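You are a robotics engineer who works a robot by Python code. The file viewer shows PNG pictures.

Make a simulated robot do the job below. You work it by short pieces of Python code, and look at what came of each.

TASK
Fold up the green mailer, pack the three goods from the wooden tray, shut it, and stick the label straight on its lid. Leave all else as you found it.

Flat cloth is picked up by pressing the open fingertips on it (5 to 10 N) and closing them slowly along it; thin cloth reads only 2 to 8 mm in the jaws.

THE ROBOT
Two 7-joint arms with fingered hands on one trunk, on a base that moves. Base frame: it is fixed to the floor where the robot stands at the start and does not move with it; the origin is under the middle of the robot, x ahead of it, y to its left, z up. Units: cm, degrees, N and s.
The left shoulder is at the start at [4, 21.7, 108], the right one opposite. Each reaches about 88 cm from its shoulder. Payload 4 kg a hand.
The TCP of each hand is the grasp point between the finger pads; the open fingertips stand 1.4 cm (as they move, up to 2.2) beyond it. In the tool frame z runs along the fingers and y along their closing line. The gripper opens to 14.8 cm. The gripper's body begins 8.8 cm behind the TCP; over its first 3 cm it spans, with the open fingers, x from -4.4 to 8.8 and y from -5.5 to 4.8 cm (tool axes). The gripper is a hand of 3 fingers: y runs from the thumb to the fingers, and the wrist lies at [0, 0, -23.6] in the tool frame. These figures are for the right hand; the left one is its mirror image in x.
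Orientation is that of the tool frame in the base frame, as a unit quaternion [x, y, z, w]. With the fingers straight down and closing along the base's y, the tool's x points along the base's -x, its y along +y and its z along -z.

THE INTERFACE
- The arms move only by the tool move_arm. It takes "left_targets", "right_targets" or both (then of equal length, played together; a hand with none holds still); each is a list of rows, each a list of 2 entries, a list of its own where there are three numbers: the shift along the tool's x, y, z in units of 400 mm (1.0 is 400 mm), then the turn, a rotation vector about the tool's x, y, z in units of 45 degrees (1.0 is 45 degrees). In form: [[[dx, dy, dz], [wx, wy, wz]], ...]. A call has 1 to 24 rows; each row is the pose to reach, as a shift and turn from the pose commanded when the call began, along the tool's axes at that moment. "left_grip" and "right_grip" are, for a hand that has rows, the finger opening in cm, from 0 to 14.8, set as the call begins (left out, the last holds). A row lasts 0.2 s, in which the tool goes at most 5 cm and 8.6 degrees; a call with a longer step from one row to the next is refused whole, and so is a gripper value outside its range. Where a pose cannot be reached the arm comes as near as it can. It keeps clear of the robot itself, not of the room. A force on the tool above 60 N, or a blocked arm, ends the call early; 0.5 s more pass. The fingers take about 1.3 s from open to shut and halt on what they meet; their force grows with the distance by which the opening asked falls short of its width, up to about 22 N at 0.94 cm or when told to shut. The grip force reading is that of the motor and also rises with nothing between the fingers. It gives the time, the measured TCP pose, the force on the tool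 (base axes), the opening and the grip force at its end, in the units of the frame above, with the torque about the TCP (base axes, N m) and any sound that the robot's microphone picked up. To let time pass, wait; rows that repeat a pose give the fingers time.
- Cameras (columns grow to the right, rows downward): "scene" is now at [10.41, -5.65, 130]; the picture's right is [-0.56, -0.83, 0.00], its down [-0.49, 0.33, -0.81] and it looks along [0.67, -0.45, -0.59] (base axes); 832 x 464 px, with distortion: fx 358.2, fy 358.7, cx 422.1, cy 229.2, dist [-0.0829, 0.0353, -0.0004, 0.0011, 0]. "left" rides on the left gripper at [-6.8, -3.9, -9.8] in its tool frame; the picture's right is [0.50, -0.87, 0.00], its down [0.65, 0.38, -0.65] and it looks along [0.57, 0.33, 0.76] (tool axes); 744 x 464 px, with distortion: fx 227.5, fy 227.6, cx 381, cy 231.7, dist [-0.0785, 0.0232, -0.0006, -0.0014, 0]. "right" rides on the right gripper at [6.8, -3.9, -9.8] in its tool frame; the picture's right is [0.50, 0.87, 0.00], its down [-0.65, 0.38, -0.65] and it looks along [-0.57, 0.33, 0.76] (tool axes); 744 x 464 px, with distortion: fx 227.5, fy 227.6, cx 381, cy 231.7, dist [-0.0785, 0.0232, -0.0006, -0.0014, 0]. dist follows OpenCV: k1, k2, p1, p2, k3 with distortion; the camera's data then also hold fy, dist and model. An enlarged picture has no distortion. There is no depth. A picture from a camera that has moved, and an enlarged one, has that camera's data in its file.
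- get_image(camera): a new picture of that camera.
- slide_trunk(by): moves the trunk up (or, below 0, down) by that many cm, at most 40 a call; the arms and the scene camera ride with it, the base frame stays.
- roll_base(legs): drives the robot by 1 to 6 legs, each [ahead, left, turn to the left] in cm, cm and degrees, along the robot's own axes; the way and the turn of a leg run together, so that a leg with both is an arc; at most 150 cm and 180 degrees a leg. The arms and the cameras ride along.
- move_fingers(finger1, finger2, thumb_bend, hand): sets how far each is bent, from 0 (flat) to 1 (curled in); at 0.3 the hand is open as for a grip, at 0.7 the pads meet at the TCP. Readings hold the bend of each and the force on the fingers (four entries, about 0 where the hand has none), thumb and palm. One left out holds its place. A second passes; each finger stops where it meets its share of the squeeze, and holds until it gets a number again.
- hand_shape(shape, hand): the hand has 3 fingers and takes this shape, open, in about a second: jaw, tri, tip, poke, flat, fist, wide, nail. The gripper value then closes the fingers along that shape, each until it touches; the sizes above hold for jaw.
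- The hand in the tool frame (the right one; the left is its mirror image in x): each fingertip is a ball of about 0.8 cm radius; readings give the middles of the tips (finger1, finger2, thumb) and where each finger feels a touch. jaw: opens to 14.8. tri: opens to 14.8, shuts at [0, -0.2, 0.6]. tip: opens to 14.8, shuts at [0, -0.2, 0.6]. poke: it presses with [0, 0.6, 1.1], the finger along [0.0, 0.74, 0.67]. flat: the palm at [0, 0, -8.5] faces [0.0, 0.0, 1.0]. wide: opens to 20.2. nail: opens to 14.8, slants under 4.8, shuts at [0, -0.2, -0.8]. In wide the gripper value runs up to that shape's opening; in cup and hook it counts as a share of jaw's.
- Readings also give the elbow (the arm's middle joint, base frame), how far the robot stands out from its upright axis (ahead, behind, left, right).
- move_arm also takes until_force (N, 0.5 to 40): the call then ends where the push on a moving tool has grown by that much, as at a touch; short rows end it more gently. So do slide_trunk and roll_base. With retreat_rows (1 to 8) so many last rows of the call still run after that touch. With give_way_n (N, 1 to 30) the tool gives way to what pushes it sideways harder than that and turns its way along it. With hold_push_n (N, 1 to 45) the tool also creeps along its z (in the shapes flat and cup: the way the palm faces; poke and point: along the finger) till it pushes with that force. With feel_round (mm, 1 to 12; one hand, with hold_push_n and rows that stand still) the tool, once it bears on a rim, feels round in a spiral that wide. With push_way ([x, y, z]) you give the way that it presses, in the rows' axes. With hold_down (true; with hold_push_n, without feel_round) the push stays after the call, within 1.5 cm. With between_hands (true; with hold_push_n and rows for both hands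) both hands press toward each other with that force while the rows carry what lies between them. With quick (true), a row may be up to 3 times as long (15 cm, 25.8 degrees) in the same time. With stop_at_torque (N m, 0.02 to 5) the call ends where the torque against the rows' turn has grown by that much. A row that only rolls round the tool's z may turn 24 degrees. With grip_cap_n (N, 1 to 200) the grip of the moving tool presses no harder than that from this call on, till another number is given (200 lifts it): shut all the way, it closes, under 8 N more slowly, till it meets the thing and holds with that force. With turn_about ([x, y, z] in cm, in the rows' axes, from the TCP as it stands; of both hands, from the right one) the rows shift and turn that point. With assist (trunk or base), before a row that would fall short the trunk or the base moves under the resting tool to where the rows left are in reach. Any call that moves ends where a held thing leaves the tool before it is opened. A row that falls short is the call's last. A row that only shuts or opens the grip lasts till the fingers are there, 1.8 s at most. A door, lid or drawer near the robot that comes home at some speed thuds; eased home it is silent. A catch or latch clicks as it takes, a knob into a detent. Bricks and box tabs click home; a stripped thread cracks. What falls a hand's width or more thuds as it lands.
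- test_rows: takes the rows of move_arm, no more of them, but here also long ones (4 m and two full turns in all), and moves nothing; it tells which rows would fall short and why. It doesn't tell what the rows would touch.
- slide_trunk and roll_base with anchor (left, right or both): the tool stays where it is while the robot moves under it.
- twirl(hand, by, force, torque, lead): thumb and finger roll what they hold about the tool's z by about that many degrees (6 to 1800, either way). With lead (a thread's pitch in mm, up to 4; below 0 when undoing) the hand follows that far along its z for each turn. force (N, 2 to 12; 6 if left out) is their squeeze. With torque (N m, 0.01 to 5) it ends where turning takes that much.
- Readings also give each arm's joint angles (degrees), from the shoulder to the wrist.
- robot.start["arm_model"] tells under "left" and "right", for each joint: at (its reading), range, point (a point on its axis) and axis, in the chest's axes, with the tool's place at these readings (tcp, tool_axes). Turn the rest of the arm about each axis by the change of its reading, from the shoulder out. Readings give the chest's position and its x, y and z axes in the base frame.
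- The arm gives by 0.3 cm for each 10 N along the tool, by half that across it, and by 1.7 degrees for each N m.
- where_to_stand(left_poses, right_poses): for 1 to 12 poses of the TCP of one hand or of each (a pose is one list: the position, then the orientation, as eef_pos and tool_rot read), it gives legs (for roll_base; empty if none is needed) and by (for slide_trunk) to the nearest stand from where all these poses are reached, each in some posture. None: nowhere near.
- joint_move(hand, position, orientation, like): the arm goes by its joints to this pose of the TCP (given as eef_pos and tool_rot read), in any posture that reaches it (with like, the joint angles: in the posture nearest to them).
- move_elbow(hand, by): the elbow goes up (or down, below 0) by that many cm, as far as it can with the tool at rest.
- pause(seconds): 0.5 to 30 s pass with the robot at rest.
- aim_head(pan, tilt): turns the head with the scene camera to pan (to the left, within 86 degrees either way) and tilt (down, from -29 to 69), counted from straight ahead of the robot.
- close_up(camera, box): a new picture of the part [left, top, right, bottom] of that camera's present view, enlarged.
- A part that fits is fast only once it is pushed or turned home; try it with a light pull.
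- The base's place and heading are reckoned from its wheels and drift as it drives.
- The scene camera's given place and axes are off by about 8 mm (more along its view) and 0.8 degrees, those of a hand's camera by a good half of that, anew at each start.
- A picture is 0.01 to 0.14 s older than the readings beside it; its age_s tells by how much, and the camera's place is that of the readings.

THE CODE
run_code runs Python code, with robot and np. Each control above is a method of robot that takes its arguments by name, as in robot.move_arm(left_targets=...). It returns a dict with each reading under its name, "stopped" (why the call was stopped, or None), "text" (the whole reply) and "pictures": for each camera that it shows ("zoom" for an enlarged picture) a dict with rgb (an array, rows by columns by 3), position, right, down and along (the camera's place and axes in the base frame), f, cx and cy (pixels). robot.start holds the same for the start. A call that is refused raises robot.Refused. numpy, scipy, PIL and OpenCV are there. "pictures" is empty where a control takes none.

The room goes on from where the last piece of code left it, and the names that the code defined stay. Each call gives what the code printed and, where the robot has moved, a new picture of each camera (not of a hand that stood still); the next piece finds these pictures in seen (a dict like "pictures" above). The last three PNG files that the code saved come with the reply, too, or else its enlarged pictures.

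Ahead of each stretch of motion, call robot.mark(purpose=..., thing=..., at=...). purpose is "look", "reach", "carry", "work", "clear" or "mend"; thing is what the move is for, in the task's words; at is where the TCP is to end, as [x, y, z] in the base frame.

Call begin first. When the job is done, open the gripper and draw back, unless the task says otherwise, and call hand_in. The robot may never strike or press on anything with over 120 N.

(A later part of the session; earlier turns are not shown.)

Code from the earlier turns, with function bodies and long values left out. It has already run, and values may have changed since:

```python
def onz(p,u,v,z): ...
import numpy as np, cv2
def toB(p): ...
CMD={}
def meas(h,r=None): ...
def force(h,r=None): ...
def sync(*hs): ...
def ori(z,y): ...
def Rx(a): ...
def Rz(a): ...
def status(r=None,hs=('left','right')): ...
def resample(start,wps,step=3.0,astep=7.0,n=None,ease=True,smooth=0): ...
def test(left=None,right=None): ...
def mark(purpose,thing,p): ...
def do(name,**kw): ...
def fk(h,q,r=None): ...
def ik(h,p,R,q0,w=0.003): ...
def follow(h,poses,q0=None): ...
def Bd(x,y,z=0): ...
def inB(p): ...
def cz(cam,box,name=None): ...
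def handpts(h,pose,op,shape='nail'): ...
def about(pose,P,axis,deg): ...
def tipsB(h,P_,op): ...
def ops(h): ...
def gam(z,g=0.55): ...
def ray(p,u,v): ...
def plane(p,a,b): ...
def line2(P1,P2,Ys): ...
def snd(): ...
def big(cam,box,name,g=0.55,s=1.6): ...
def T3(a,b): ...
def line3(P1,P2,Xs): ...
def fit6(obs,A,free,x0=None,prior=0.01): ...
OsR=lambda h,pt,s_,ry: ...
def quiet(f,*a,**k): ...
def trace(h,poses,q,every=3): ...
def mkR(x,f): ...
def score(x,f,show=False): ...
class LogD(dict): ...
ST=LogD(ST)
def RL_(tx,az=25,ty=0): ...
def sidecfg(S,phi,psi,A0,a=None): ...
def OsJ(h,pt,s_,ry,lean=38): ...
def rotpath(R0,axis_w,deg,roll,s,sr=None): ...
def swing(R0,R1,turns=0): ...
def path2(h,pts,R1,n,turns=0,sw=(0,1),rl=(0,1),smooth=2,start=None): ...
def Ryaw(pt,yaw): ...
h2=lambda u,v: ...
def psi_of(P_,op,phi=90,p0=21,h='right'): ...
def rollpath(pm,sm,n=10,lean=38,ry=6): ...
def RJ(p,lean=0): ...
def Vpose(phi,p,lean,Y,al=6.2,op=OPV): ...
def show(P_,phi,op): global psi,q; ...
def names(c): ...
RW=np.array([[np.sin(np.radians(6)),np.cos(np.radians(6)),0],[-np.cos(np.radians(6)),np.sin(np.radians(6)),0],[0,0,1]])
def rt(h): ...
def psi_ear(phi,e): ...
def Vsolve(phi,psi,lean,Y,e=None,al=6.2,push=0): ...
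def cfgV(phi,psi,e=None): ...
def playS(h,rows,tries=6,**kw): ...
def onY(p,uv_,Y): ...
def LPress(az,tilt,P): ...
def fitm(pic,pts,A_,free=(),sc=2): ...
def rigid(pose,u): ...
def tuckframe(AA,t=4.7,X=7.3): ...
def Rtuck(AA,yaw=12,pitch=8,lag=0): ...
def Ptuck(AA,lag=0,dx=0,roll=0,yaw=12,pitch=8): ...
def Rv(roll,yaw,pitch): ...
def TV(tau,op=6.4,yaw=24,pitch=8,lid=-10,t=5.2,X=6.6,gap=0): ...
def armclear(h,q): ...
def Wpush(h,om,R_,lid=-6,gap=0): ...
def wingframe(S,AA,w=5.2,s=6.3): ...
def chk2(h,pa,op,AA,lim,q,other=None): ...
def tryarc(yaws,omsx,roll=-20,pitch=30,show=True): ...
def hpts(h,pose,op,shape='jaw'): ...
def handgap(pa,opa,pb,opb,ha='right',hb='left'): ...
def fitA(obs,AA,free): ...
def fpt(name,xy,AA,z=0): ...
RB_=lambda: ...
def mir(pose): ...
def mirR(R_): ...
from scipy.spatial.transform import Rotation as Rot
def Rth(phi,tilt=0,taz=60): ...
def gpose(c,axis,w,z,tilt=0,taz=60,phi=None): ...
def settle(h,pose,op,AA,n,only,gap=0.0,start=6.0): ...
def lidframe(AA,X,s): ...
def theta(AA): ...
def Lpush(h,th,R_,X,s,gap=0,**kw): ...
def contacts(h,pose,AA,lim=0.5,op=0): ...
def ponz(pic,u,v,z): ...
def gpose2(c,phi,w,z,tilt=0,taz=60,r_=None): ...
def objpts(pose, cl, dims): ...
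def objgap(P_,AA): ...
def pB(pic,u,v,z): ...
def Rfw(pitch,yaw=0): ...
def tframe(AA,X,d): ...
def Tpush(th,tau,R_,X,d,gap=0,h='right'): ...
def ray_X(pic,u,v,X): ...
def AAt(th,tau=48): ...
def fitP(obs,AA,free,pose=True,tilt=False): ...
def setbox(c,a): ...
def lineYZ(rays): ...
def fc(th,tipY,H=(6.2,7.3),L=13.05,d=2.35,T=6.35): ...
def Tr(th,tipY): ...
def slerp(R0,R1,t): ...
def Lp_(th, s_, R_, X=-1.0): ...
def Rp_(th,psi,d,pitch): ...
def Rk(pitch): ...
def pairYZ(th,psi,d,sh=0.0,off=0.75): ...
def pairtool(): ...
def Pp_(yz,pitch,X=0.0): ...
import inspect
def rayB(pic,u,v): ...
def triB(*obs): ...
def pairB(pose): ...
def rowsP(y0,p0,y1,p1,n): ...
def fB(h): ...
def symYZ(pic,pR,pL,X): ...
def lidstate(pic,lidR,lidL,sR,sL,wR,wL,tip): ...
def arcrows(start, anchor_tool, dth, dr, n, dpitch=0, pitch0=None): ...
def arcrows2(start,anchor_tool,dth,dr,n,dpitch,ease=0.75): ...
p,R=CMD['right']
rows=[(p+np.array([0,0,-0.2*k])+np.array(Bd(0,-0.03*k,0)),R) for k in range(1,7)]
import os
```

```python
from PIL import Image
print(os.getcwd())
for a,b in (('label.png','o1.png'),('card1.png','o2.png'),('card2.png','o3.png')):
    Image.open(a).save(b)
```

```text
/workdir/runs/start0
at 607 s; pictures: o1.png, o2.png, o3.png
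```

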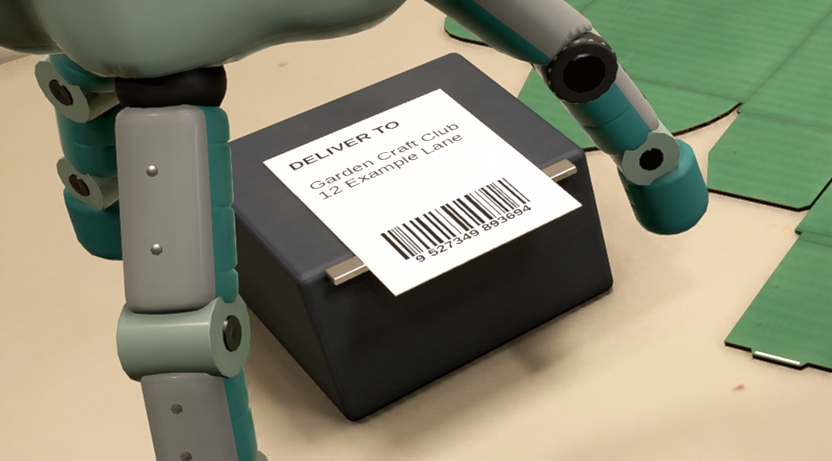

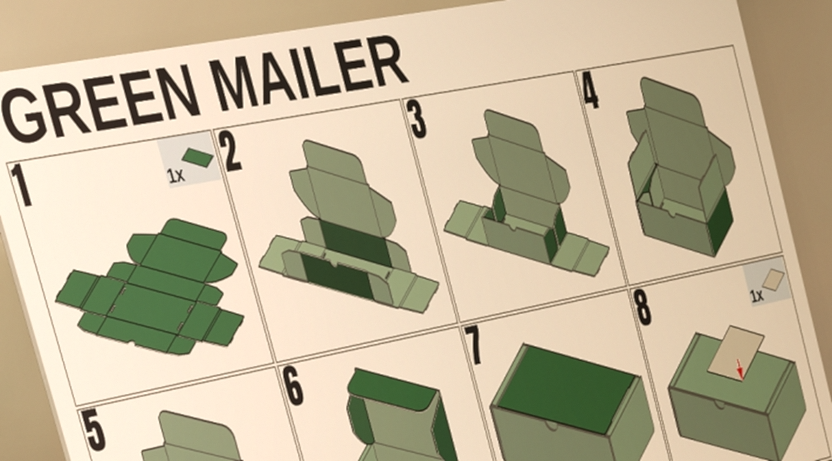

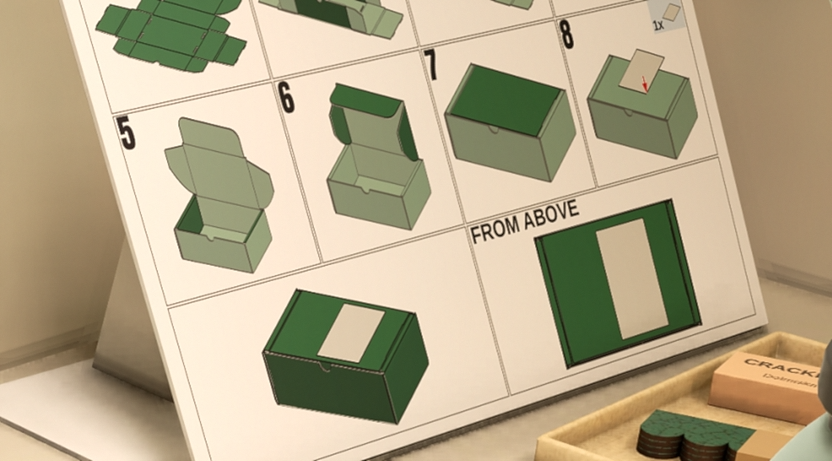

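```python
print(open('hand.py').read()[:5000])
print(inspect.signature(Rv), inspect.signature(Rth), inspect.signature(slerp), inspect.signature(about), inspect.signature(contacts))
print(np.round(Rv(0,0,0),2), np.round(Rv(90,0,0),2))
```

```text
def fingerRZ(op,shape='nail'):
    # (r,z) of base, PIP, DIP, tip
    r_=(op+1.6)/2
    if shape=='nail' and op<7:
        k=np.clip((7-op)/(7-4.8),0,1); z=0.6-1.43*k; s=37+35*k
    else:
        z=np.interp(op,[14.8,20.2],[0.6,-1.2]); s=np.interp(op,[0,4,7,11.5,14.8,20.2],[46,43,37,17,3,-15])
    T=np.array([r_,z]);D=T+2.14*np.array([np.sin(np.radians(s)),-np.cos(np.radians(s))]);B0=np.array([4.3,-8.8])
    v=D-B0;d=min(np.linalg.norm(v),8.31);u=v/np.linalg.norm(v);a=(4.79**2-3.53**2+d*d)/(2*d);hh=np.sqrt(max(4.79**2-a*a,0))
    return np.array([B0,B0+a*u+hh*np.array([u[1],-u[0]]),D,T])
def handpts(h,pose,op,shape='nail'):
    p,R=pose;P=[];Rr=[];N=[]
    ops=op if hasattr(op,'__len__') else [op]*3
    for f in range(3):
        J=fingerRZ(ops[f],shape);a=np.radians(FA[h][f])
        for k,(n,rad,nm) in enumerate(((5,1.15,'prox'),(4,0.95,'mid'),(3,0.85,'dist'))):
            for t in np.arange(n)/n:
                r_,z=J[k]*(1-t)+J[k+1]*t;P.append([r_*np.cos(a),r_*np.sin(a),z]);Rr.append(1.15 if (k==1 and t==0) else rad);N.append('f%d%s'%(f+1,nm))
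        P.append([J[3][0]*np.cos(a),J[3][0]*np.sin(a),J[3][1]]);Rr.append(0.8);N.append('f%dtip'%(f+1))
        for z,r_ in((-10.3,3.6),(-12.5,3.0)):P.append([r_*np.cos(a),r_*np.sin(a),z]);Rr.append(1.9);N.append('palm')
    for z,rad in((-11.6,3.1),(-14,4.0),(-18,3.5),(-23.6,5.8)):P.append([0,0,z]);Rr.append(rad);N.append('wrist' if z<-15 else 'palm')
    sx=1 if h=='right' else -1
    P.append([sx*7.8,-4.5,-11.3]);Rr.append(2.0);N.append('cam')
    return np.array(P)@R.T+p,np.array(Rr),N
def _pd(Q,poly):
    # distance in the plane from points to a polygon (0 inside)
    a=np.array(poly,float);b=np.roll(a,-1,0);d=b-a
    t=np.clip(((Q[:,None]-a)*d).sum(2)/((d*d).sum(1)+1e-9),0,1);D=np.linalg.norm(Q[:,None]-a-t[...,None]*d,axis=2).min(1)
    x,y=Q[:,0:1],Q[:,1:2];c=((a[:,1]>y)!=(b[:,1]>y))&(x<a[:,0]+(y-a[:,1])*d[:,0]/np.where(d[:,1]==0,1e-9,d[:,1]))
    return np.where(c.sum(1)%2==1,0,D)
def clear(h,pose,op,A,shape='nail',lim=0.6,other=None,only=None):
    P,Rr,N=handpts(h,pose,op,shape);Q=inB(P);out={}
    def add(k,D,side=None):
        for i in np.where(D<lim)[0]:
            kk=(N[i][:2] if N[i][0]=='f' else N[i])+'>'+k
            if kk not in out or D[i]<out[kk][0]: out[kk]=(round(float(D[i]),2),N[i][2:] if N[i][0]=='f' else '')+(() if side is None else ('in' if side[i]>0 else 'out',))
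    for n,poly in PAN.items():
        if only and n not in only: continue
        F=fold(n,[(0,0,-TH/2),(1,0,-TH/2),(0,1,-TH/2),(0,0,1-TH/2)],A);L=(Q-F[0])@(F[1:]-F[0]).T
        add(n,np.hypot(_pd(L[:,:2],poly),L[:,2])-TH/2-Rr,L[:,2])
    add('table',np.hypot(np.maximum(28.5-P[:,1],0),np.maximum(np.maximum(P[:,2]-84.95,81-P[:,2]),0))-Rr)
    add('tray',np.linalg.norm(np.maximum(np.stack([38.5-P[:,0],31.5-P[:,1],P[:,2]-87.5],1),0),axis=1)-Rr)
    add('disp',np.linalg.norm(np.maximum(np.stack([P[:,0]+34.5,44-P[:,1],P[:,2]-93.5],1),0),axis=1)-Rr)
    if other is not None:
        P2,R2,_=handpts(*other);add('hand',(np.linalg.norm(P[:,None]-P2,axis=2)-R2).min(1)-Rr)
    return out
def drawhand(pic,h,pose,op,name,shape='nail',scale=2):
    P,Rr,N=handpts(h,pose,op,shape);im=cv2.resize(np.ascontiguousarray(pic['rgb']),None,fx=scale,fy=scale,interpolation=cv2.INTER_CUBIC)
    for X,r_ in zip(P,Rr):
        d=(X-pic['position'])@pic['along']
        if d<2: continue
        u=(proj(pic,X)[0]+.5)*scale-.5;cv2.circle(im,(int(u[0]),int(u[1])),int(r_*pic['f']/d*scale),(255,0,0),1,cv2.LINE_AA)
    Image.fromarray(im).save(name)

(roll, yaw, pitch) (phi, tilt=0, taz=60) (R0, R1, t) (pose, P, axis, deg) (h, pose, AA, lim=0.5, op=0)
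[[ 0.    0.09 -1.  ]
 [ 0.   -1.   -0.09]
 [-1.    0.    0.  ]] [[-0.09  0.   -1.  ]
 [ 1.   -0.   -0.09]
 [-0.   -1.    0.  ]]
at 607 s; pictures: none, as the robot has not moved
```

```python
def Rl(yaw,pitch,roll=0): return Rz(yaw)@Rx(-pitch)@ori((0,1,0),(0,0,-1))@Rz(roll)
print(np.array(robot.start['arm_model']['left']['range']))
qL=np.array(ST['r']['left_joint angles']); print(qL, np.round(fk('left',qL)[2],1))
for yaw in (5,-10,-25):
    pre=(np.array([-39.5,38,94.]),Rl(yaw,5))
    pth=resample(CMD['left'],[(np.array([-6,56,100.]),slerp(CMD['left'][1],pre[1],0.1)),(np.array([-28,46,103.]),slerp(CMD['left'][1],pre[1],0.65)),pre],step=4,astep=7,smooth=3)
    q=qL; cl=[];E=0
    for P in pth:
        q,e=follow('left',[P],q); cl.append(armclear('left',q)); E=max(E,e)
    print(yaw,'pre',np.round(q),round(E,2),min(cl),len(pth),np.round(fk('left',q)[2][3],1))
    q,e=follow('left',[(np.array([-39.5,45,92.7]),Rl(yaw,5))],q); print('  pick',np.round(q),round(e,2),armclear('left',q))
    pl_=resample((np.array([-39.5,45,92.7]),Rl(yaw,5)),[(np.array([-39,40,97.]),Rl(yaw,5)),(np.array([2.5,41,96.]),Rl(yaw,10))])
    q,e=follow('left',pl_,q); print('  place',np.round(q),round(e,2),armclear('left',q),np.round(fk('left',q)[2][[3,5]],1))
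```

```text
[[ -66.  170.]
 [ -23.  147.]
 [-147.  147.]
 [   2.  144.]
 [-164.  164.]
 [-164.  164.]
 [-172.  172.]]
[ 76.7  15.3 -61.2  51.3 -92.8  87.7   0. ] [[-14.9  -4.7 108.1]
 [-21.9  -4.7 108.1]
 [-24.7   5.6 105.6]
 [-28.9  30.6 101.1]
 [-26.7  39.8 101.5]
 [-17.3  55.8 105. ]
 [-12.8  55.6 101.9]]
5 pre [   4.   10.   38.  141. -163.   79.  -36.] 2.11 17.2 19 [-30.    0.3  72.7]
  pick [  11.    9.   32.  128. -163.   70.  -39.] 1.47 10.7
  place [  -8.  -22.  -16.  124. -163.   22.  -50.] 12.33 9.3 [[-7.4 -6.7 74.5]
 [-6.  18.9 85.6]]
-10 pre [ 139.  114. -146.  133. -163.   23.   42.] 1.98 17.4 18 [-55.8 -11.5  96.1]
  pick [ 134.   95. -146.  121. -163.   15.   59.] 5.16 17.0
  place [  -4.  -22.  -12.  128. -163.   42.  -55.] 9.59 8.7 [[-7.6 -4.1 74.3]
 [-8.7 20.1 88.2]]
-25 pre [ 24. 100. -58. 123. -83. -33.  -0.] 0.03 16.0 17 [-58.3  -4.5 111.9]
  pick [ 31.  87. -54. 112. -93. -18.   0.] 0.0 10.8
  place [  39.   13.  -53.  138.   24. -102. -108.] 1.58 8.7 [[-27.7  19.4  81. ]
 [ -7.3  20.  100.1]]
at 607 s; pictures: none, as the robot has not moved
```

```python
p,R=CMD['right']
rows=[(p+np.array([0,0,z]),R) for z in (0.15,0.35,0.6,0.9,1.25,1.6,1.9,2.1)]
mark('clear','lid of the mailer',rows[-1][0])
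playS('right',rows)
print(ST['r']['stopped'], rt('right'), force('right'), force('left'), ST['r']['right_bend'], ST['r']['right_finger forces'], inB(meas('right')[0]))
rb=big('right',[0,0,744,464],'rb.png',0.7,2)
s1=cz('scene',[315,120,515,260],'s1.png')
```

```text
>> 609.3 ['stops so far: 1']
None [[2.37, -6.9, 11.69], [2.64, -4.4, 9.8], [-0.42, -8.19, 10.31]] [ 0.24  0.38 -0.3 ] [-0.5   0.96  0.1 ] [0.88, 0.52, 0.93] [0.1, 0.0, 0.0, 0.0, 0.0, 0.0] [ 0.53 -8.67  9.88]
at 609 s; pictures: scene, right, rb.png, s1.png
```

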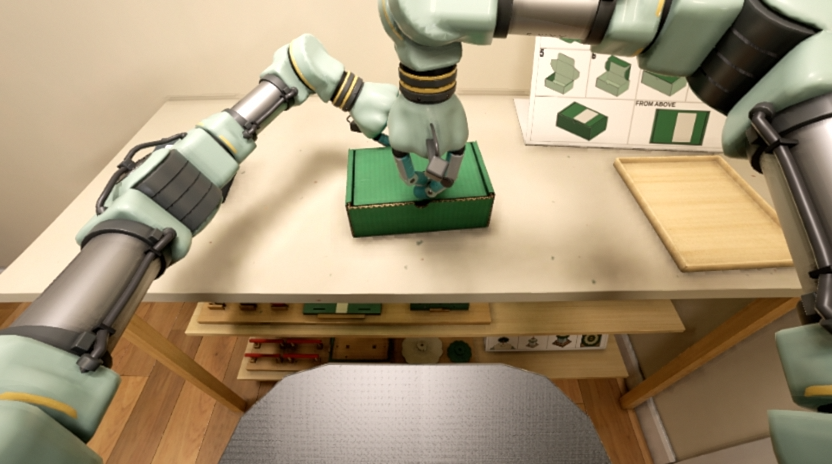

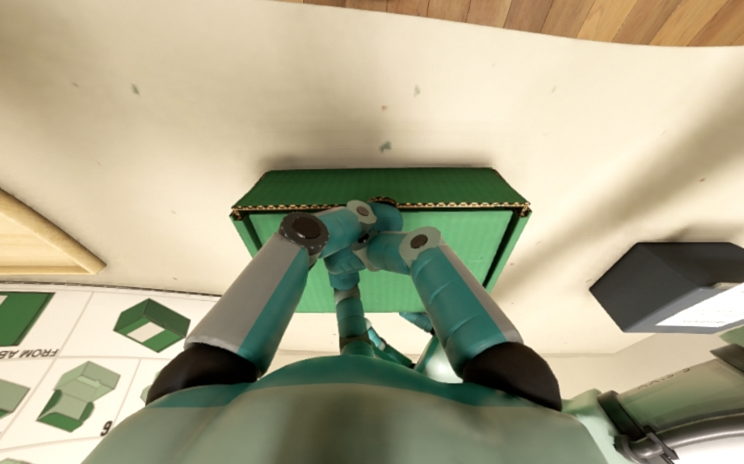

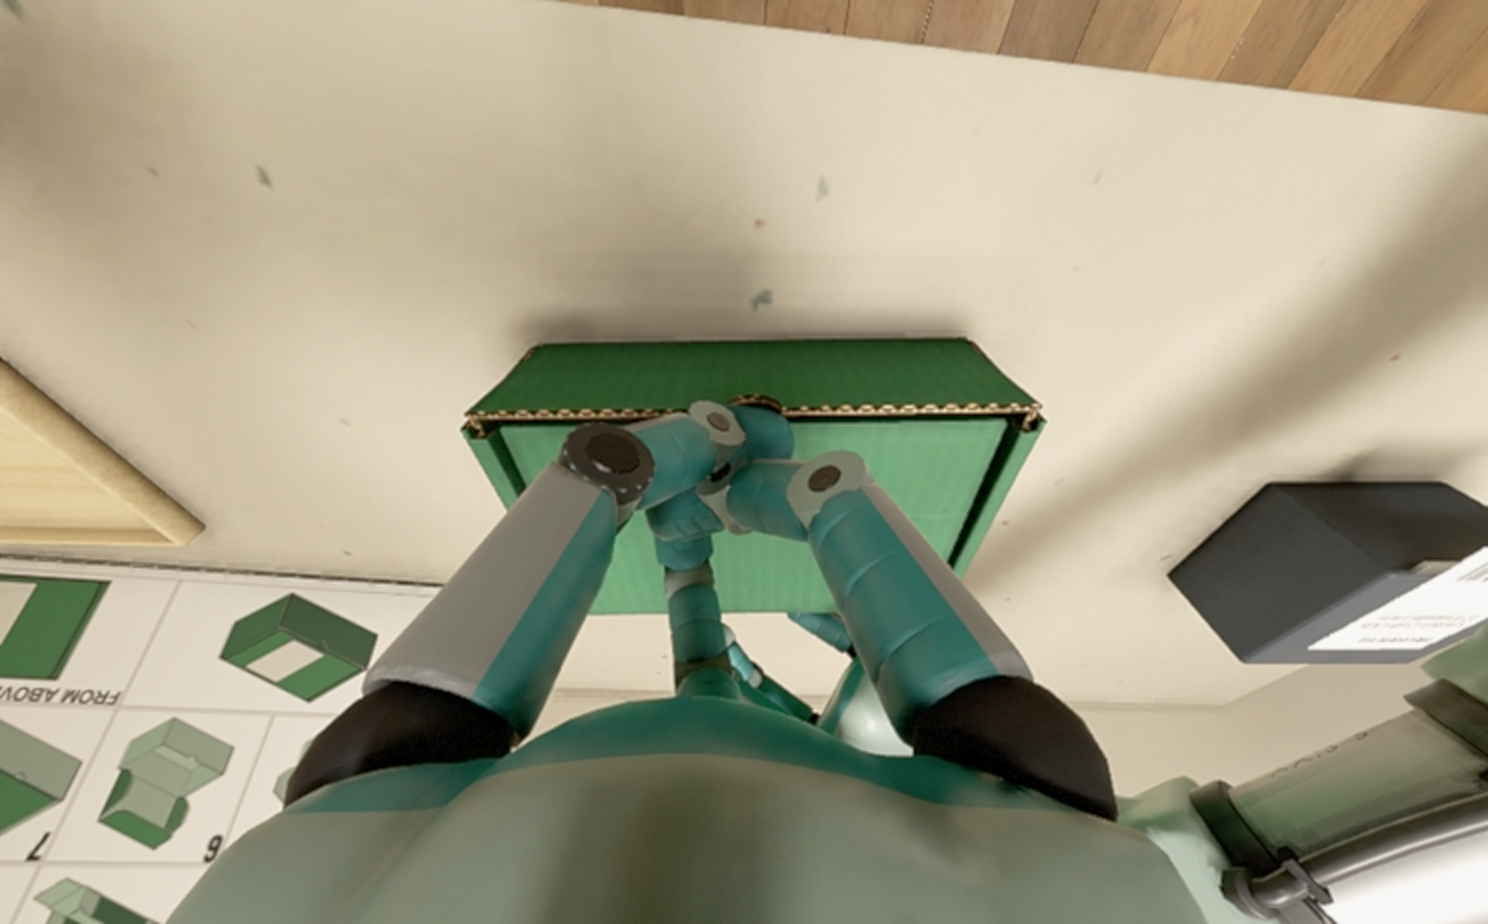

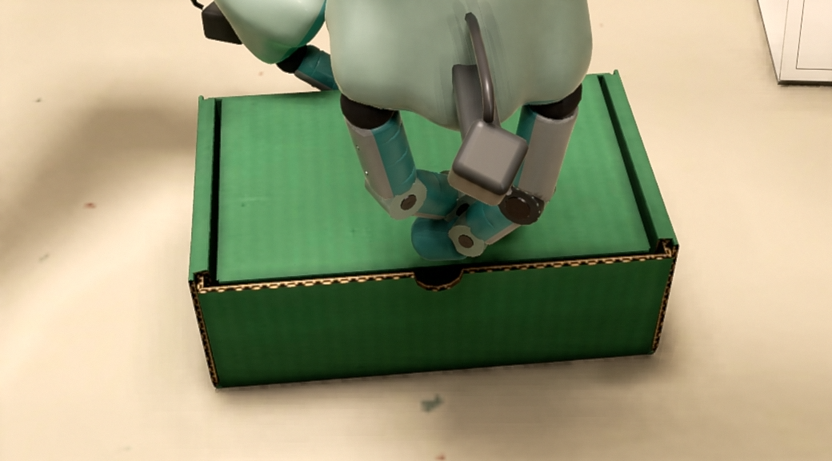

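```python
print(ST['r']['left_finger forces'])
# plan check with the trunk 18 cm higher (targets 18 lower in the present frame)
dz=np.array([0,0,18.])
qL=np.array(ST['r']['left_joint angles'])
for yaw in (5,-10):
    pre=(np.array([-39.5,38,94.])-dz,Rl(yaw,5))
    pth=resample(CMD['left'],[(np.array([-25,48,107.])-dz,slerp(CMD['left'][1],pre[1],0.6)),pre],step=4,astep=7,smooth=3)
    q,e=follow('left',pth,qL); print(yaw,'pre',np.round(q),round(e,2),len(pth),np.round(fk('left',q)[2][[3,5]]+dz,1).tolist())
    q,e=follow('left',[(np.array([-39.5,45,92.7])-dz,Rl(yaw,5))],q); print('  pick',np.round(q),round(e,2))
    pl_=resample((np.array([-39.5,45,92.7])-dz,Rl(yaw,5)),[(np.array([-39,40,97.])-dz,Rl(yaw,5)),(np.array([2.5,41,96.])-dz,Rl(yaw,10))])
    q,e=follow('left',pl_,q); print('  place',np.round(q),round(e,2),np.round(fk('left',q)[2][[3,5]]+dz,1).tolist())
```

```text
[0.0, 0.0, 0.0, 0.0, 0.1, 0.1]
5 pre [ -12.    3.   30.  118. -138.   37.  -50.] 1.37 17 [[-25.1, -9.7, 89.9], [-37.5, 14.6, 96.1]]
  pick [  -2.    4.   27.  107. -140.   34.  -51.] 0.0
  place [ -14.  -22.  -14.  106. -163.    4.  -43.] 7.18 [[-7.5, -10.2, 92.8], [-3.0, 17.4, 92.9]]
-10 pre [ -23.   42.    6.  111. -163.    1.   23.] 0.0 16 [[-46.6, -12.6, 100.2], [-43.6, 14.9, 96.0]]
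  pick [  -8.   43.   -5.  100. -162.    1.   23.] 0.0
  place [ -13.  -22.  -12.  112. -163.   22.  -51.] 3.95 [[-7.5, -9.4, 92.7], [-5.0, 18.2, 95.5]]
at 609 s; pictures: none, as the robot has not moved
```

```python
rng=np.random.default_rng(0)
def allik(h,p,R,n=40):
    lo,hi=np.array(robot.start['arm_model'][h]['range']).T; out=[]
    for _ in range(n):
        q,e=ik(h,p,R,lo+(hi-lo)*(0.1+0.8*rng.random(7)),w=0.0005)
        if e<0.1:
            out.append((round(float(np.min(np.minimum(q-lo,hi-q)))),np.round(q).astype(int).tolist(),np.round(fk(h,q)[2][3]).tolist()))
    return sorted(out,reverse=True)
for up in (18,):
  dz=np.array([0,0,up])
  for yaw in (5,-15):
    for nm,p in (('pick',(-39.5,45,92.7)),('place',(2.5,41,95.))):
        o=allik('left',np.array(p)-dz,Rl(yaw,7),24)
        print(up,yaw,nm)
        for x in o[:8]: print('    ',x)
```

```text
18 5 pick
     (36, [51, 65, -103, 108, 109, 77, 108], [-54.0, 9.0, 96.0])
     (36, [39, 66, -88, 108, -31, -71, -36], [-54.0, 7.0, 94.0])
     (36, [29, 65, -74, 108, -33, -66, -42], [-54.0, 5.0, 93.0])
     (36, [26, 65, -70, 108, -33, -64, -43], [-54.0, 4.0, 92.0])
     (36, [9, 60, -45, 108, 116, 53, 95], [-52.0, 1.0, 88.0])
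     (36, [6, 58, -41, 108, -37, -51, -60], [-52.0, -0.0, 87.0])
     (36, [-1, 52, -27, 108, 122, 42, 86], [-50.0, -2.0, 84.0])
     (36, [-3, 49, -23, 108, -35, -39, -78], [-49.0, -3.0, 83.0])
18 5 place
     (29, [27, 6, -77, 105, 91, 108, 41], [-23.0, 13.0, 76.0])
     (28, [25, 5, -74, 105, -23, -105, -73], [-22.0, 11.0, 75.0])
     (28, [23, 5, -72, 105, 91, 102, 41], [-22.0, 11.0, 75.0])
     (26, [18, 3, -65, 105, -32, -94, -83], [-21.0, 8.0, 74.0])
     (25, [17, 2, -65, 105, -33, -93, -84], [-21.0, 7.0, 73.0])
     (24, [13, 1, -60, 105, -38, -87, -89], [-19.0, 5.0, 73.0])
     (23, [12, 0, -59, 105, -39, -85, -90], [-19.0, 5.0, 73.0])
     (16, [54, 5, -109, 105, 31, -148, -18], [-22.0, 24.0, 86.0])
18 -15 pick
     (46, [43, 71, -92, 98, -68, -47, -14], [-55.0, 5.0, 97.0])
     (46, [40, 71, -88, 98, -69, -46, -14], [-55.0, 5.0, 97.0])
     (46, [35, 71, -81, 98, -71, -44, -16], [-55.0, 4.0, 96.0])
     (46, [-2, 59, -26, 98, -94, -15, -23], [-53.0, -2.0, 88.0])
     (46, [-4, 57, -20, 98, -102, -11, -20], [-52.0, -3.0, 87.0])
     (46, [-5, 55, -17, 98, -110, -8, -15], [-51.0, -4.0, 86.0])
     (46, [-7, 49, -9, 98, -17, 3, -118], [-49.0, -5.0, 84.0])
     (46, [-7, 49, -9, 98, -17, 3, -118], [-49.0, -5.0, 84.0])
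18 -15 place
     (30, [42, 20, -93, 114, -13, -96, -64], [-31.0, 19.0, 82.0])
     (30, [36, 20, -86, 114, -17, -90, -71], [-31.0, 16.0, 80.0])
     (30, [35, 20, -85, 114, -18, -89, -72], [-31.0, 16.0, 79.0])
     (30, [34, 20, -84, 114, 110, 88, 55], [-31.0, 15.0, 79.0])
     (30, [33, 20, -82, 114, -20, -86, -76], [-31.0, 15.0, 78.0])
     (30, [32, 20, -81, 114, 110, 86, 54], [-31.0, 15.0, 78.0])
     (30, [29, 19, -77, 114, -22, -82, -81], [-31.0, 13.0, 77.0])
     (30, [25, 18, -73, 114, -24, -78, -85], [-30.0, 11.0, 76.0])
at 609 s; pictures: none, as the robot has not moved
```

```python
mark('clear','shut mailer',CMD['right'][0]+np.array([0,0,17.]))
r=do('slide_trunk',by=17); sync(); status()
```

```text
>> 611.9 ['stops so far: 1']
t 611.9 stopped: None
left p [  2.25  55.41 108.11] z [ 0.82 -0.03 -0.57] y [-0.03 -1.    0.  ]  err 0.00/0.0 F [-0.18  1.13  0.3 ] open 0.02 bend [0.71, 0.7, 0.7] ff [0.1, 0.0, 0.1, 0.0, 0.0, 0.0]
    tips [[2.7, 54.94, 107.48], [3.13, 55.15, 108.37], [2.74, 55.82, 107.82]] q [76.4, 15.4, -60.4, 51.8, -93.8, 88.1, 0.3] elbow [-28.71  30.26 117.73]
right p [  1.37  37.58 112.05] z [ 0. -0. -1.] y [-0.91  0.42 -0.  ]  err 0.00/0.0 F [1.04 0.29 1.1 ] open 1.86 bend [0.88, 0.52, 0.93] ff [0.0, 0.1, 0.0, 0.0, 0.0, 0.0]
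    tips [[3.04, 39.51, 113.86], [3.09, 42.03, 111.97], [0.38, 37.98, 112.48]] q [106.7, 15.0, -92.5, 96.2, 141.4, -109.6, 51.0] elbow [ 28.32  29.62 135.11]
  >> stops so far: 1
  ++ stops so far 1
at 612 s; pictures: scene, right, left
```

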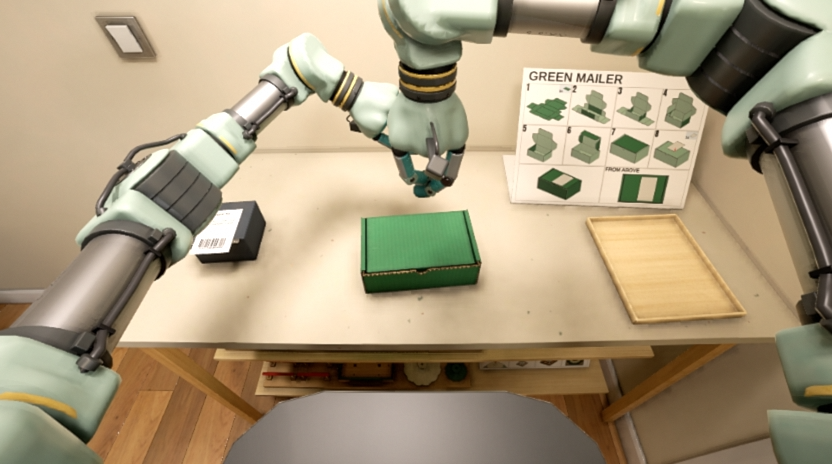

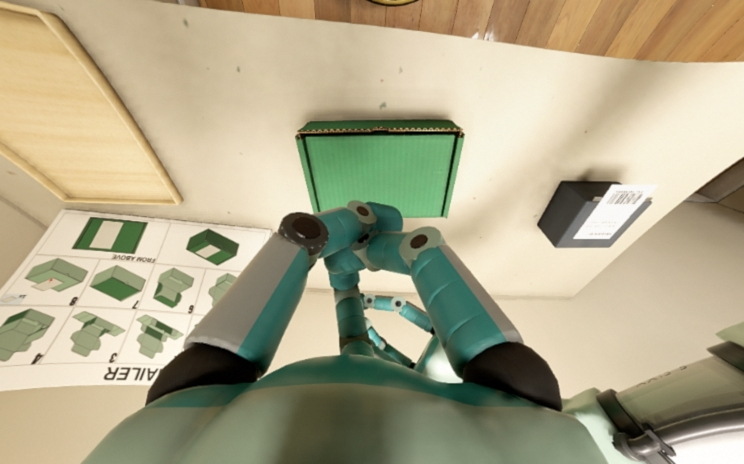

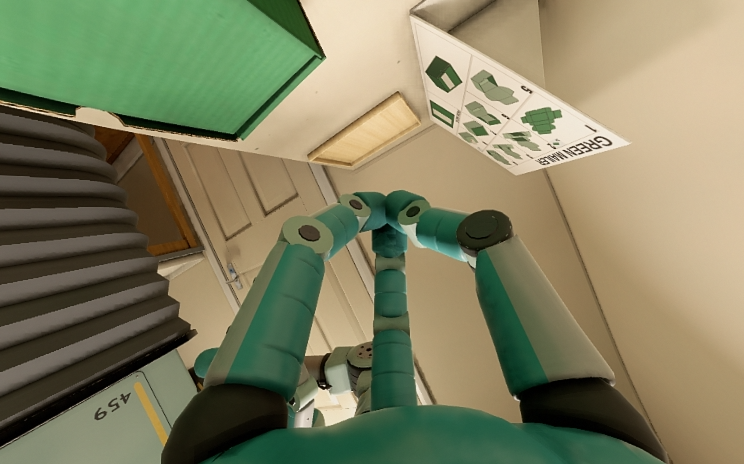

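```python
d1=cz('scene',[170,190,290,270],'d1.png')
d2=cz('right',[530,165,670,260],'d2.png')
c1=cz('scene',[595,160,695,215],'c1.png')
```

```text
at 612 s; pictures: d1.png, d2.png, c1.png
```

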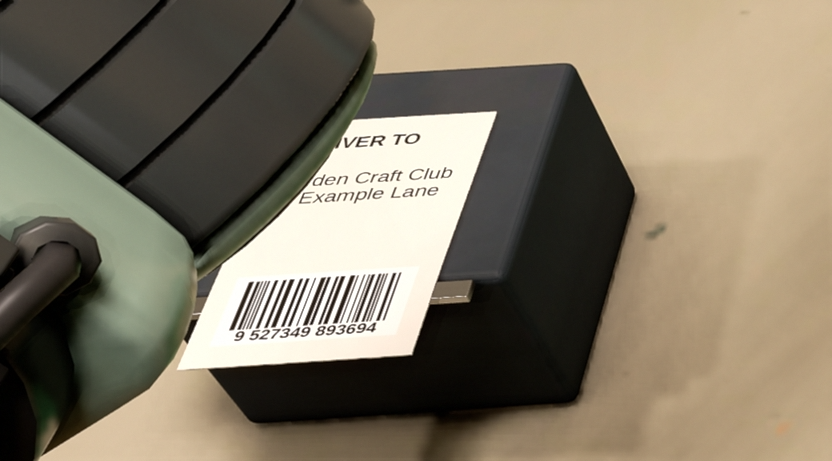

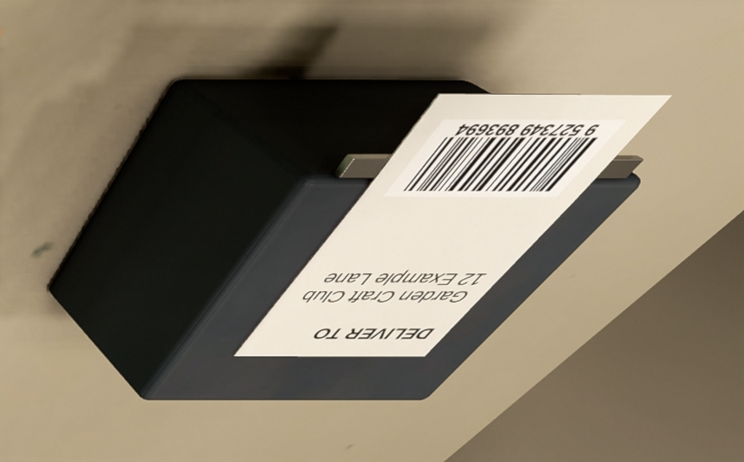

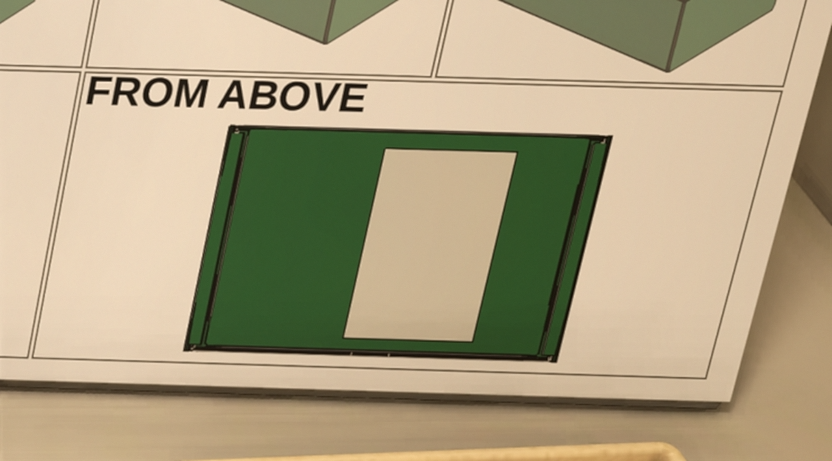

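```python
def rayW(pic,u,v):
    a=np.array(onz(pic,u,v,100.0)); b=np.array(onz(pic,u,v,90.0)); return a,(b-a)/np.linalg.norm(b-a)
def triW(*obs):
    M=np.zeros((3,3)); r=np.zeros(3); L=[]
    for pic,u,v in obs:
        a,d=rayW(pic,u,v); P=np.eye(3)-np.outer(d,d); M+=P; r+=P@a; L.append((a,P))
    x=np.linalg.solve(M,r)
    return np.round(x,2), [round(float(np.linalg.norm(P@(x-a))),2) for a,P in L]
for nm,a,b in (('lab FR',(412,354),(439,94)),('lab FL',(178,369),(672,96)),('lab BR',(497,112),(234,356)),('bar R front',(470,301),(345,156)),('disp top FR',(503,281),(305,177)),('disp top BR',(572,64),(144,399)),('disp bot FR',(578,402),(173,80)),('disp bot BR',(635,194),(48,289))):
    print(nm,triW((d1,*a),(d2,*b)))
for z in (91.5,92,92.5,93):
    print(z,[np.round(onz(d2,*p,z)[:2],2).tolist() for p in ((439,94),(672,96),(425,356),(234,356))],[np.round(onz(d1,*p,z)[:2],2).tolist() for p in ((412,354),(178,369),(497,112))])
import cv2
src=np.float32([(184,350),(557,362),(612,136),(230,125)])
dst=np.float32([(-11.05,-6.95),(11.05,-6.95),(11.05,6.95),(-11.05,6.95)])
Hc=cv2.getPerspectiveTransform(src,dst)
print(np.round(cv2.perspectiveTransform(np.float32([[(343,337),(473,341),(518,152),(385,149),(207,346),(539,355),(589,139),(250,130),(351,353),(389,355)]]),Hc)[0],2))
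```

```text
lab FR (array([-36.36,  43.03,  92.23]), [0.22, 0.22])
lab FL (array([-43.92,  42.37,  92.31]), [0.21, 0.21])
lab BR (array([-37.45,  54.6 ,  92.17]), [0.18, 0.18])
bar R front (array([-35.5 ,  45.7 ,  91.81]), [0.2, 0.2])
disp top FR (array([-34.64,  46.58,  91.87]), [0.18, 0.18])
disp top BR (array([-35.6 ,  57.42,  91.95]), [0.17, 0.17])
disp bot FR (array([-34.47,  46.54,  84.81]), [0.2, 0.2])
disp bot BR (array([-35.64,  57.45,  84.52]), [0.15, 0.15])
91.5 [[-36.99, 43.14], [-44.84, 42.51], [-45.93, 54.24], [-38.12, 54.93]] [[-37.06, 43.86], [-44.8, 43.24], [-38.07, 55.51]]
92 [[-36.36, 42.93], [-44.08, 42.31], [-45.15, 53.84], [-37.47, 54.52]] [[-36.71, 43.47], [-44.38, 42.86], [-37.71, 55.02]]
92.5 [[-35.73, 42.72], [-43.32, 42.11], [-44.38, 53.45], [-36.82, 54.12]] [[-36.36, 43.08], [-43.95, 42.47], [-37.35, 54.52]]
93 [[-35.1, 42.5], [-42.56, 41.9], [-43.6, 53.06], [-36.17, 53.71]] [[-36.01, 42.69], [-43.53, 42.09], [-36.99, 54.02]]
[[-1.83 -5.82]
 [ 5.84 -5.81]
 [ 5.89  5.83]
 [-1.8   5.78]
 [-9.74 -6.65]
 [ 9.9  -6.55]
 [ 9.78  6.73]
 [-9.83  6.68]
 [-1.16 -6.8 ]
 [ 1.11 -6.85]]
at 612 s; pictures: none, as the robot has not moved
```

```python
LA=5.2; LF=np.array([-40.14,42.7,92.2]); Ly=Rz(LA)@np.array([0,1.,0]); Lx=Rz(LA)@np.array([1.,0,0])
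Rrel=Rl(-17,0)
Rpick=Rz(LA)@Rx(-4)@Rrel
gp=np.array([0,-0.27,0.6])   # pinch point in the tool frame
def Lpose(pt,R): return (np.array(pt,float)-R@gp,R)
pick=Lpose(LF+1.2*Ly,Rpick)
pre=(pick[0]-6*Rpick[:,2],Rpick)
qL=np.array(ST['r']['left_joint angles'])
for like in ([39,66,-88,108,-50,-60,-25],[51,65,-103,108,109,77,108]):
    qt,e=ik('left',*pre,like); print(np.round(qt),e)
qt,e=ik('left',*pre,[39,66,-88,108,-50,-60,-25])
for s in np.linspace(0,1,9):
    p,R,J=fk('left',qL+(qt-qL)*s); print(np.round(p,1),np.round(R[:,2],2),np.round(R[:,1],2),np.round(J[3],1),np.round(J[5],1))
pth=resample(CMD['left'],[(np.array([-25,48,106.]),slerp(CMD['left'][1],pre[1],0.6)),(pre[0]+np.array([0,-1,3.]),Rpick),pre],step=4,astep=7.5,smooth=3)
print(len(pth)); print(test(left=pth))
q=qL
for P in pth:
    q,e=follow('left',[P],q); print(np.round(q),round(e,2))
```

```text
[ 34.  78. -93. 107. -66. -63.  -9.] 0.0016923137876146141
[  49.   78. -110.  107.   80.   68.  136.] 0.002858525561648136
[  2.   55.1 108.4] [ 0.82 -0.03 -0.57] [-0.03 -1.   -0.  ] [-29.   30.6 117.7] [-17.4  55.7 121.8]
[ -3.3  58.6 102.6] [ 0.79  0.2  -0.57] [ 0.08 -0.97 -0.22] [-33.8  28.6 114.7] [-22.1  53.9 116.1]
[-9.2 60.3 97.6] [ 0.74  0.4  -0.55] [ 0.16 -0.89 -0.42] [-38.3  25.7 112.3] [-26.5  50.9 110.6]
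[-15.1  60.1  93.7] [ 0.66  0.56 -0.5 ] [ 0.21 -0.77 -0.6 ] [-42.6  22.1 110.6] [-30.7  46.8 105.4]
[-21.   58.2  90.8] [ 0.58  0.7  -0.43] [ 0.23 -0.64 -0.74] [-46.5  18.1 109.8] [-34.6  41.7 100.9]
[-26.7  54.6  89.2] [ 0.49  0.8  -0.34] [ 0.21 -0.49 -0.85] [-50.   13.7 110. ] [-38.2  35.7  97.3]
[-32.1  49.7  88.8] [ 0.39  0.88 -0.25] [ 0.17 -0.34 -0.92] [-52.9   9.3 111.1] [-41.4  28.9  94.8]
[-37.1  43.9  89.9] [ 0.3   0.94 -0.16] [ 0.1  -0.2  -0.97] [-55.3   5.  113.1] [-44.2  21.7  93.7]
[-41.6  37.4  92.4] [ 0.2   0.98 -0.07] [ 0.01 -0.07 -1.  ] [-57.    1.1 116.1] [-46.4  14.4  93.9]
16
every row is in reach
left fingertips at the last pose, as now bent (base frame): [[56.4, -13.8, 91.9], [56.2, -14.8, 92.2], [56.3, -14.1, 92.8]]
[ 75.  20. -60.  60. -96.  85.   4.] 0.0
[  72.   27.  -59.   72. -100.   80.   10.] 0.0
[  70.   33.  -58.   83. -104.   75.   15.] 0.0
[  67.   39.  -57.   92. -109.   71.   19.] 0.0
[  64.   45.  -56.  100. -114.   66.   22.] 0.0
[  60.   51.  -54.  106. -119.   62.   25.] 0.0
[  55.   57.  -52.  112. -125.   56.   28.] 0.0
[  49.   62.  -50.  117. -131.   49.   32.] 0.0
[  40.   68.  -46.  121. -140.   41.   38.] 0.0
[  26.   71.  -39.  123. -152.   33.   47.] 0.0
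[   4.   70.  -21.  124. -163.   28.   51.] 0.0
[ -13.   62.   -4.  123. -163.   23.   40.] 0.0
[ -22.   55.    4.  120. -163.   14.   34.] 0.0
[ -25.   49.    7.  115. -163.    4.   30.] 0.0
[ -26.   46.    7.  111. -163.   -3.   30.] 0.0
[ -25.   46.    5.  107. -162.   -8.   31.] 0.0
at 612 s; pictures: scene
```

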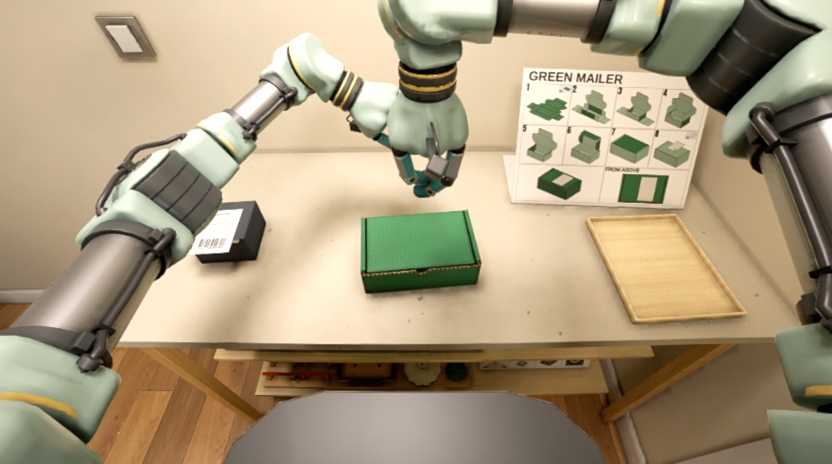

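```python
def boxd(P,c,hs,a):
    Q=(P-np.array(c))@Rz(a); return np.linalg.norm(np.maximum(np.abs(Q)-np.array(hs),0),axis=1)
def obst(h,pose,op):
    P,Rr,N=handpts(h,pose,op,'jaw')
    dd=boxd(P,(-41,51.4,88.5),(6,6.2,3.7),5.2)-Rr; db=boxd(P,(0.04,46.06,88.9),(11.1,7.2,3.9),5.1)-Rr
    dl=boxd(P,LF+5.8*Ly,(3.8,5.8,0.02),5.2)-Rr
    dt=np.hypot(np.maximum(28.3-P[:,1],0),np.maximum(P[:,2]-84.95,0))-Rr
    return {k:(round(float(v.min()),1),N[int(v.argmin())]) for k,v in (('disp',dd),('label',dl),('box',db),('table',dt))}
for zup,back in ((9,10),(11,10)):
    hi_=(pick[0]-back*Rpick[:,2]+np.array([0,0,zup]),Rpick)
    qt,e=ik('left',*hi_,[45,70,-92,112,-60,-60,-15]); print(np.round(hi_[0],1),np.round(qt),e)
    for s in np.linspace(0,1,9):
        p,R,J=fk('left',qL+(qt-qL)*s); print('  ',np.round(p,1),obst('left',(p,R),0),armclear('left',qL+(qt-qL)*s))
```

```text
[-42.4  33.5 101.6] [ 41.  94. -96. 123. -65. -59. -13.] 0.0006673752789415309
   [  2.   55.1 108.4] {'disp': (27.1, 'cam'), 'label': (29.0, 'cam'), 'box': (13.6, 'f1dist'), 'table': (21.5, 'cam')} 32.8
   [ -4.5  58.3 103.7] {'disp': (19.8, 'cam'), 'label': (22.1, 'cam'), 'box': (9.6, 'f1mid'), 'table': (16.5, 'f1dist')} 30.4
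   [-11.1  59.5  99.8] {'disp': (13.1, 'cam'), 'label': (15.4, 'cam'), 'box': (7.6, 'f1mid'), 'table': (12.6, 'f1mid')} 27.9
   [-17.5  58.6  97. ] {'disp': (7.6, 'cam'), 'label': (9.2, 'cam'), 'box': (7.3, 'f2dist'), 'table': (9.6, 'f1mid')} 23.7
   [-23.5  55.8  95.2] {'disp': (3.5, 'palm'), 'label': (4.9, 'palm'), 'box': (10.2, 'f2dist'), 'table': (7.7, 'f1mid')} 20.3
   [-29.   51.5  94.7] {'disp': (0.1, 'f1prox'), 'label': (1.0, 'f1prox'), 'box': (15.3, 'f2dist'), 'table': (7.0, 'f1mid')} 17.7
   [-34.   46.1  95.5] {'disp': (1.0, 'f1mid'), 'label': (0.4, 'f1mid'), 'box': (20.7, 'f2mid'), 'table': (7.7, 'f1mid')} 16.7
   [-38.5  39.9  97.8] {'disp': (6.1, 'f1tip'), 'label': (4.5, 'f1dist'), 'box': (25.4, 'f2mid'), 'table': (10.0, 'f1mid')} 19.5
   [-42.4  33.5 101.6] {'disp': (13.2, 'f1tip'), 'label': (11.3, 'f1tip'), 'box': (30.6, 'f2mid'), 'table': (13.8, 'f1mid')} 25.4
[-42.4  33.5 103.6] [ 42.  96. -94. 126. -64. -56. -15.] 0.0008363484223854243
   [  2.   55.1 108.4] {'disp': (27.1, 'cam'), 'label': (29.0, 'cam'), 'box': (13.6, 'f1dist'), 'table': (21.5, 'cam')} 32.8
   [ -4.6  58.3 104. ] {'disp': (19.9, 'cam'), 'label': (22.1, 'cam'), 'box': (9.8, 'f1mid'), 'table': (16.9, 'f1dist')} 30.5
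   [-11.4  59.4 100.5] {'disp': (13.3, 'cam'), 'label': (15.5, 'cam'), 'box': (8.0, 'f1mid'), 'table': (13.2, 'f1mid')} 28.5
   [-17.8  58.4  98. ] {'disp': (8.3, 'cam'), 'label': (9.7, 'cam'), 'box': (8.1, 'f2dist'), 'table': (10.5, 'f1mid')} 24.6
   [-23.9  55.6  96.5] {'disp': (4.3, 'f1prox'), 'label': (5.4, 'palm'), 'box': (10.9, 'f2dist'), 'table': (8.9, 'f1mid')} 21.4
   [-29.3  51.2  96.2] {'disp': (1.3, 'f1mid'), 'label': (2.2, 'f1prox'), 'box': (16.0, 'f2dist'), 'table': (8.5, 'f1mid')} 19.2
   [-34.3  45.9  97.3] {'disp': (2.7, 'f1mid'), 'label': (2.2, 'f1mid'), 'box': (21.3, 'f2mid'), 'table': (9.4, 'f1mid')} 18.4
   [-38.7  39.8  99.7] {'disp': (7.6, 'f1dist'), 'label': (6.2, 'f1dist'), 'box': (26.0, 'f2mid'), 'table': (11.9, 'f1mid')} 21.2
   [-42.4  33.5 103.6] {'disp': (14.6, 'f1tip'), 'label': (12.9, 'f1dist'), 'box': (31.1, 'f2mid'), 'table': (15.8, 'f1mid')} 26.9
at 612 s; pictures: none, as the robot has not moved
```

```python
for tp,Rt in (((-36,36,108),Rl(-22,8)),((-38,35,106),Rl(-22,12)),((-38,34,109),Rl(-15,10)),((-34,38,106),Rl(-28,12)),((-40,33,108),Rpick)):
    qt,e=ik('left',np.array(tp,float),Rt,[50,75,-92,115,-70,-45,-12])
    m={}; zs=[]
    for s in np.linspace(0,1,13):
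        p,R,J=fk('left',qL+(qt-qL)*s); zs.append(p[2])
        for k,v in obst('left',(p,R),0).items(): m[k]=min(m.get(k,99),v[0])
    print(tp,np.round(qt),round(e,3),m,round(min(zs),1),np.round(J[3]))
```

```text
(-36, 36, 108) [ 50.  96. -86. 132. -59. -32. -31.] 0.004 {'disp': 8.1, 'label': 8.7, 'box': 10.0, 'table': 14.6} 102.2 [-59.  -5. 126.]
(-38, 35, 106) [ 49.  99. -86. 130. -65. -29. -26.] 0.003 {'disp': 5.8, 'label': 6.1, 'box': 9.4, 'table': 12.8} 100.1 [-58.  -6. 127.]
(-38, 34, 109) [ 45. 101. -82. 138. -44. -39. -39.] 0.005 {'disp': 8.9, 'label': 9.4, 'box': 10.2, 'table': 15.3} 103.3 [-58.  -7. 128.]
(-34, 38, 106) [ 54.  92. -86. 127. -63. -21. -33.] 0.005 {'disp': 8.1, 'label': 8.6, 'box': 9.9, 'table': 14.6} 102.0 [-59.  -3. 124.]
(-40, 33, 108) [ 48. 100. -93. 135. -55. -51. -25.] 0.002 {'disp': 5.9, 'label': 6.4, 'box': 9.3, 'table': 12.7} 100.5 [-58.  -7. 127.]
at 612 s; pictures: none, as the robot has not moved
```

```python
tp=np.array([-36.5,36,107.]); Rt=Rl(-20,10)
qt,e=ik('left',tp,Rt,[50,92,-90,128,-62,-36,-26]); print(np.round(qt),e)
mark('reach','label',pick[0])
r=do('joint_move',hand='left',position=[float(v) for v in toB(tp)],orientation=[float(v) for v in Rot.from_matrix(RW@Rt).as_quat()],like=[float(v) for v in qt])
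sync('left'); status(hs=('left',))
```

```text
[ 50.  96. -87. 133. -52. -33. -37.] 0.0023344501822086883
   >> 615.5 ['stops so far: 1']
t 615.5 stopped: None
left p [-36.41  36.06 106.88] z [ 0.34  0.92 -0.17] y [-0.06 -0.16 -0.98]  err 0.00/0.0 F [0.24 0.38 0.3 ] open 0.02 bend [0.71, 0.7, 0.7] ff [0.0, 0.0, 0.0, 0.0, 0.1, 0.0]
    tips [[-36.43, 36.76, 106.31], [-35.55, 36.31, 106.55], [-36.17, 36.63, 107.21]] q [53.9, 96.3, -90.9, 132.1, -54.2, -32.7, -35.7] elbow [-58.2   -5.42 125.89]
  >> stops so far: 1
  ++ stops so far 1
at 616 s; pictures: scene, left
```

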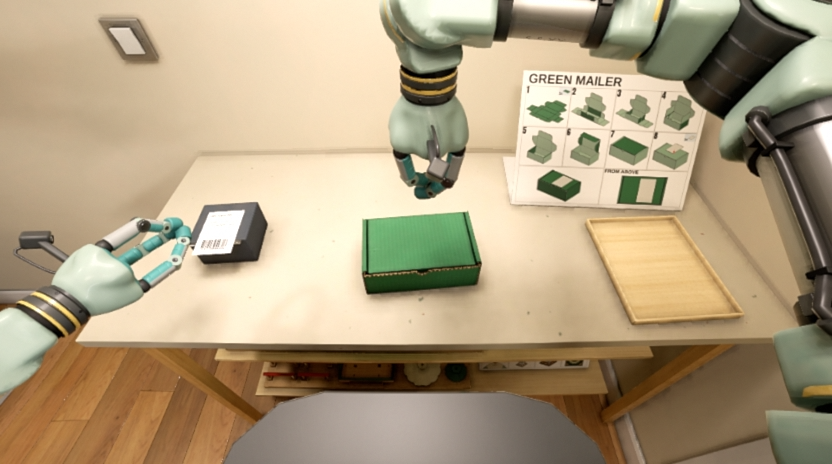

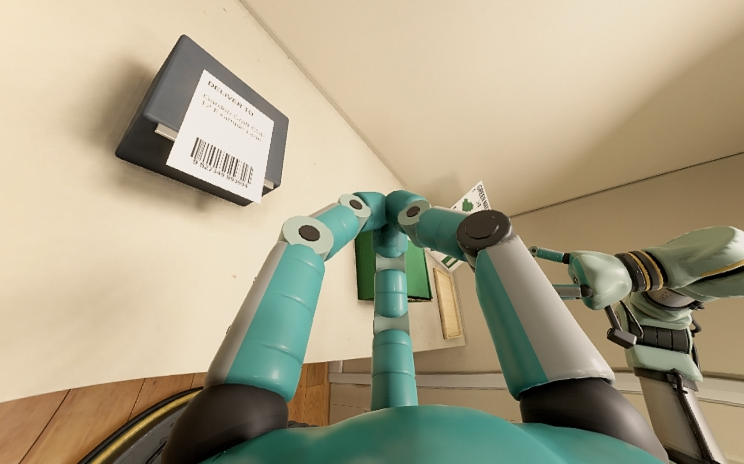

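```python
d3=cz('left',[90,30,330,220],'d3.png')
d4=cz('scene',[170,190,290,270],'d4.png')
```

```text
at 616 s; pictures: d3.png, d4.png
```

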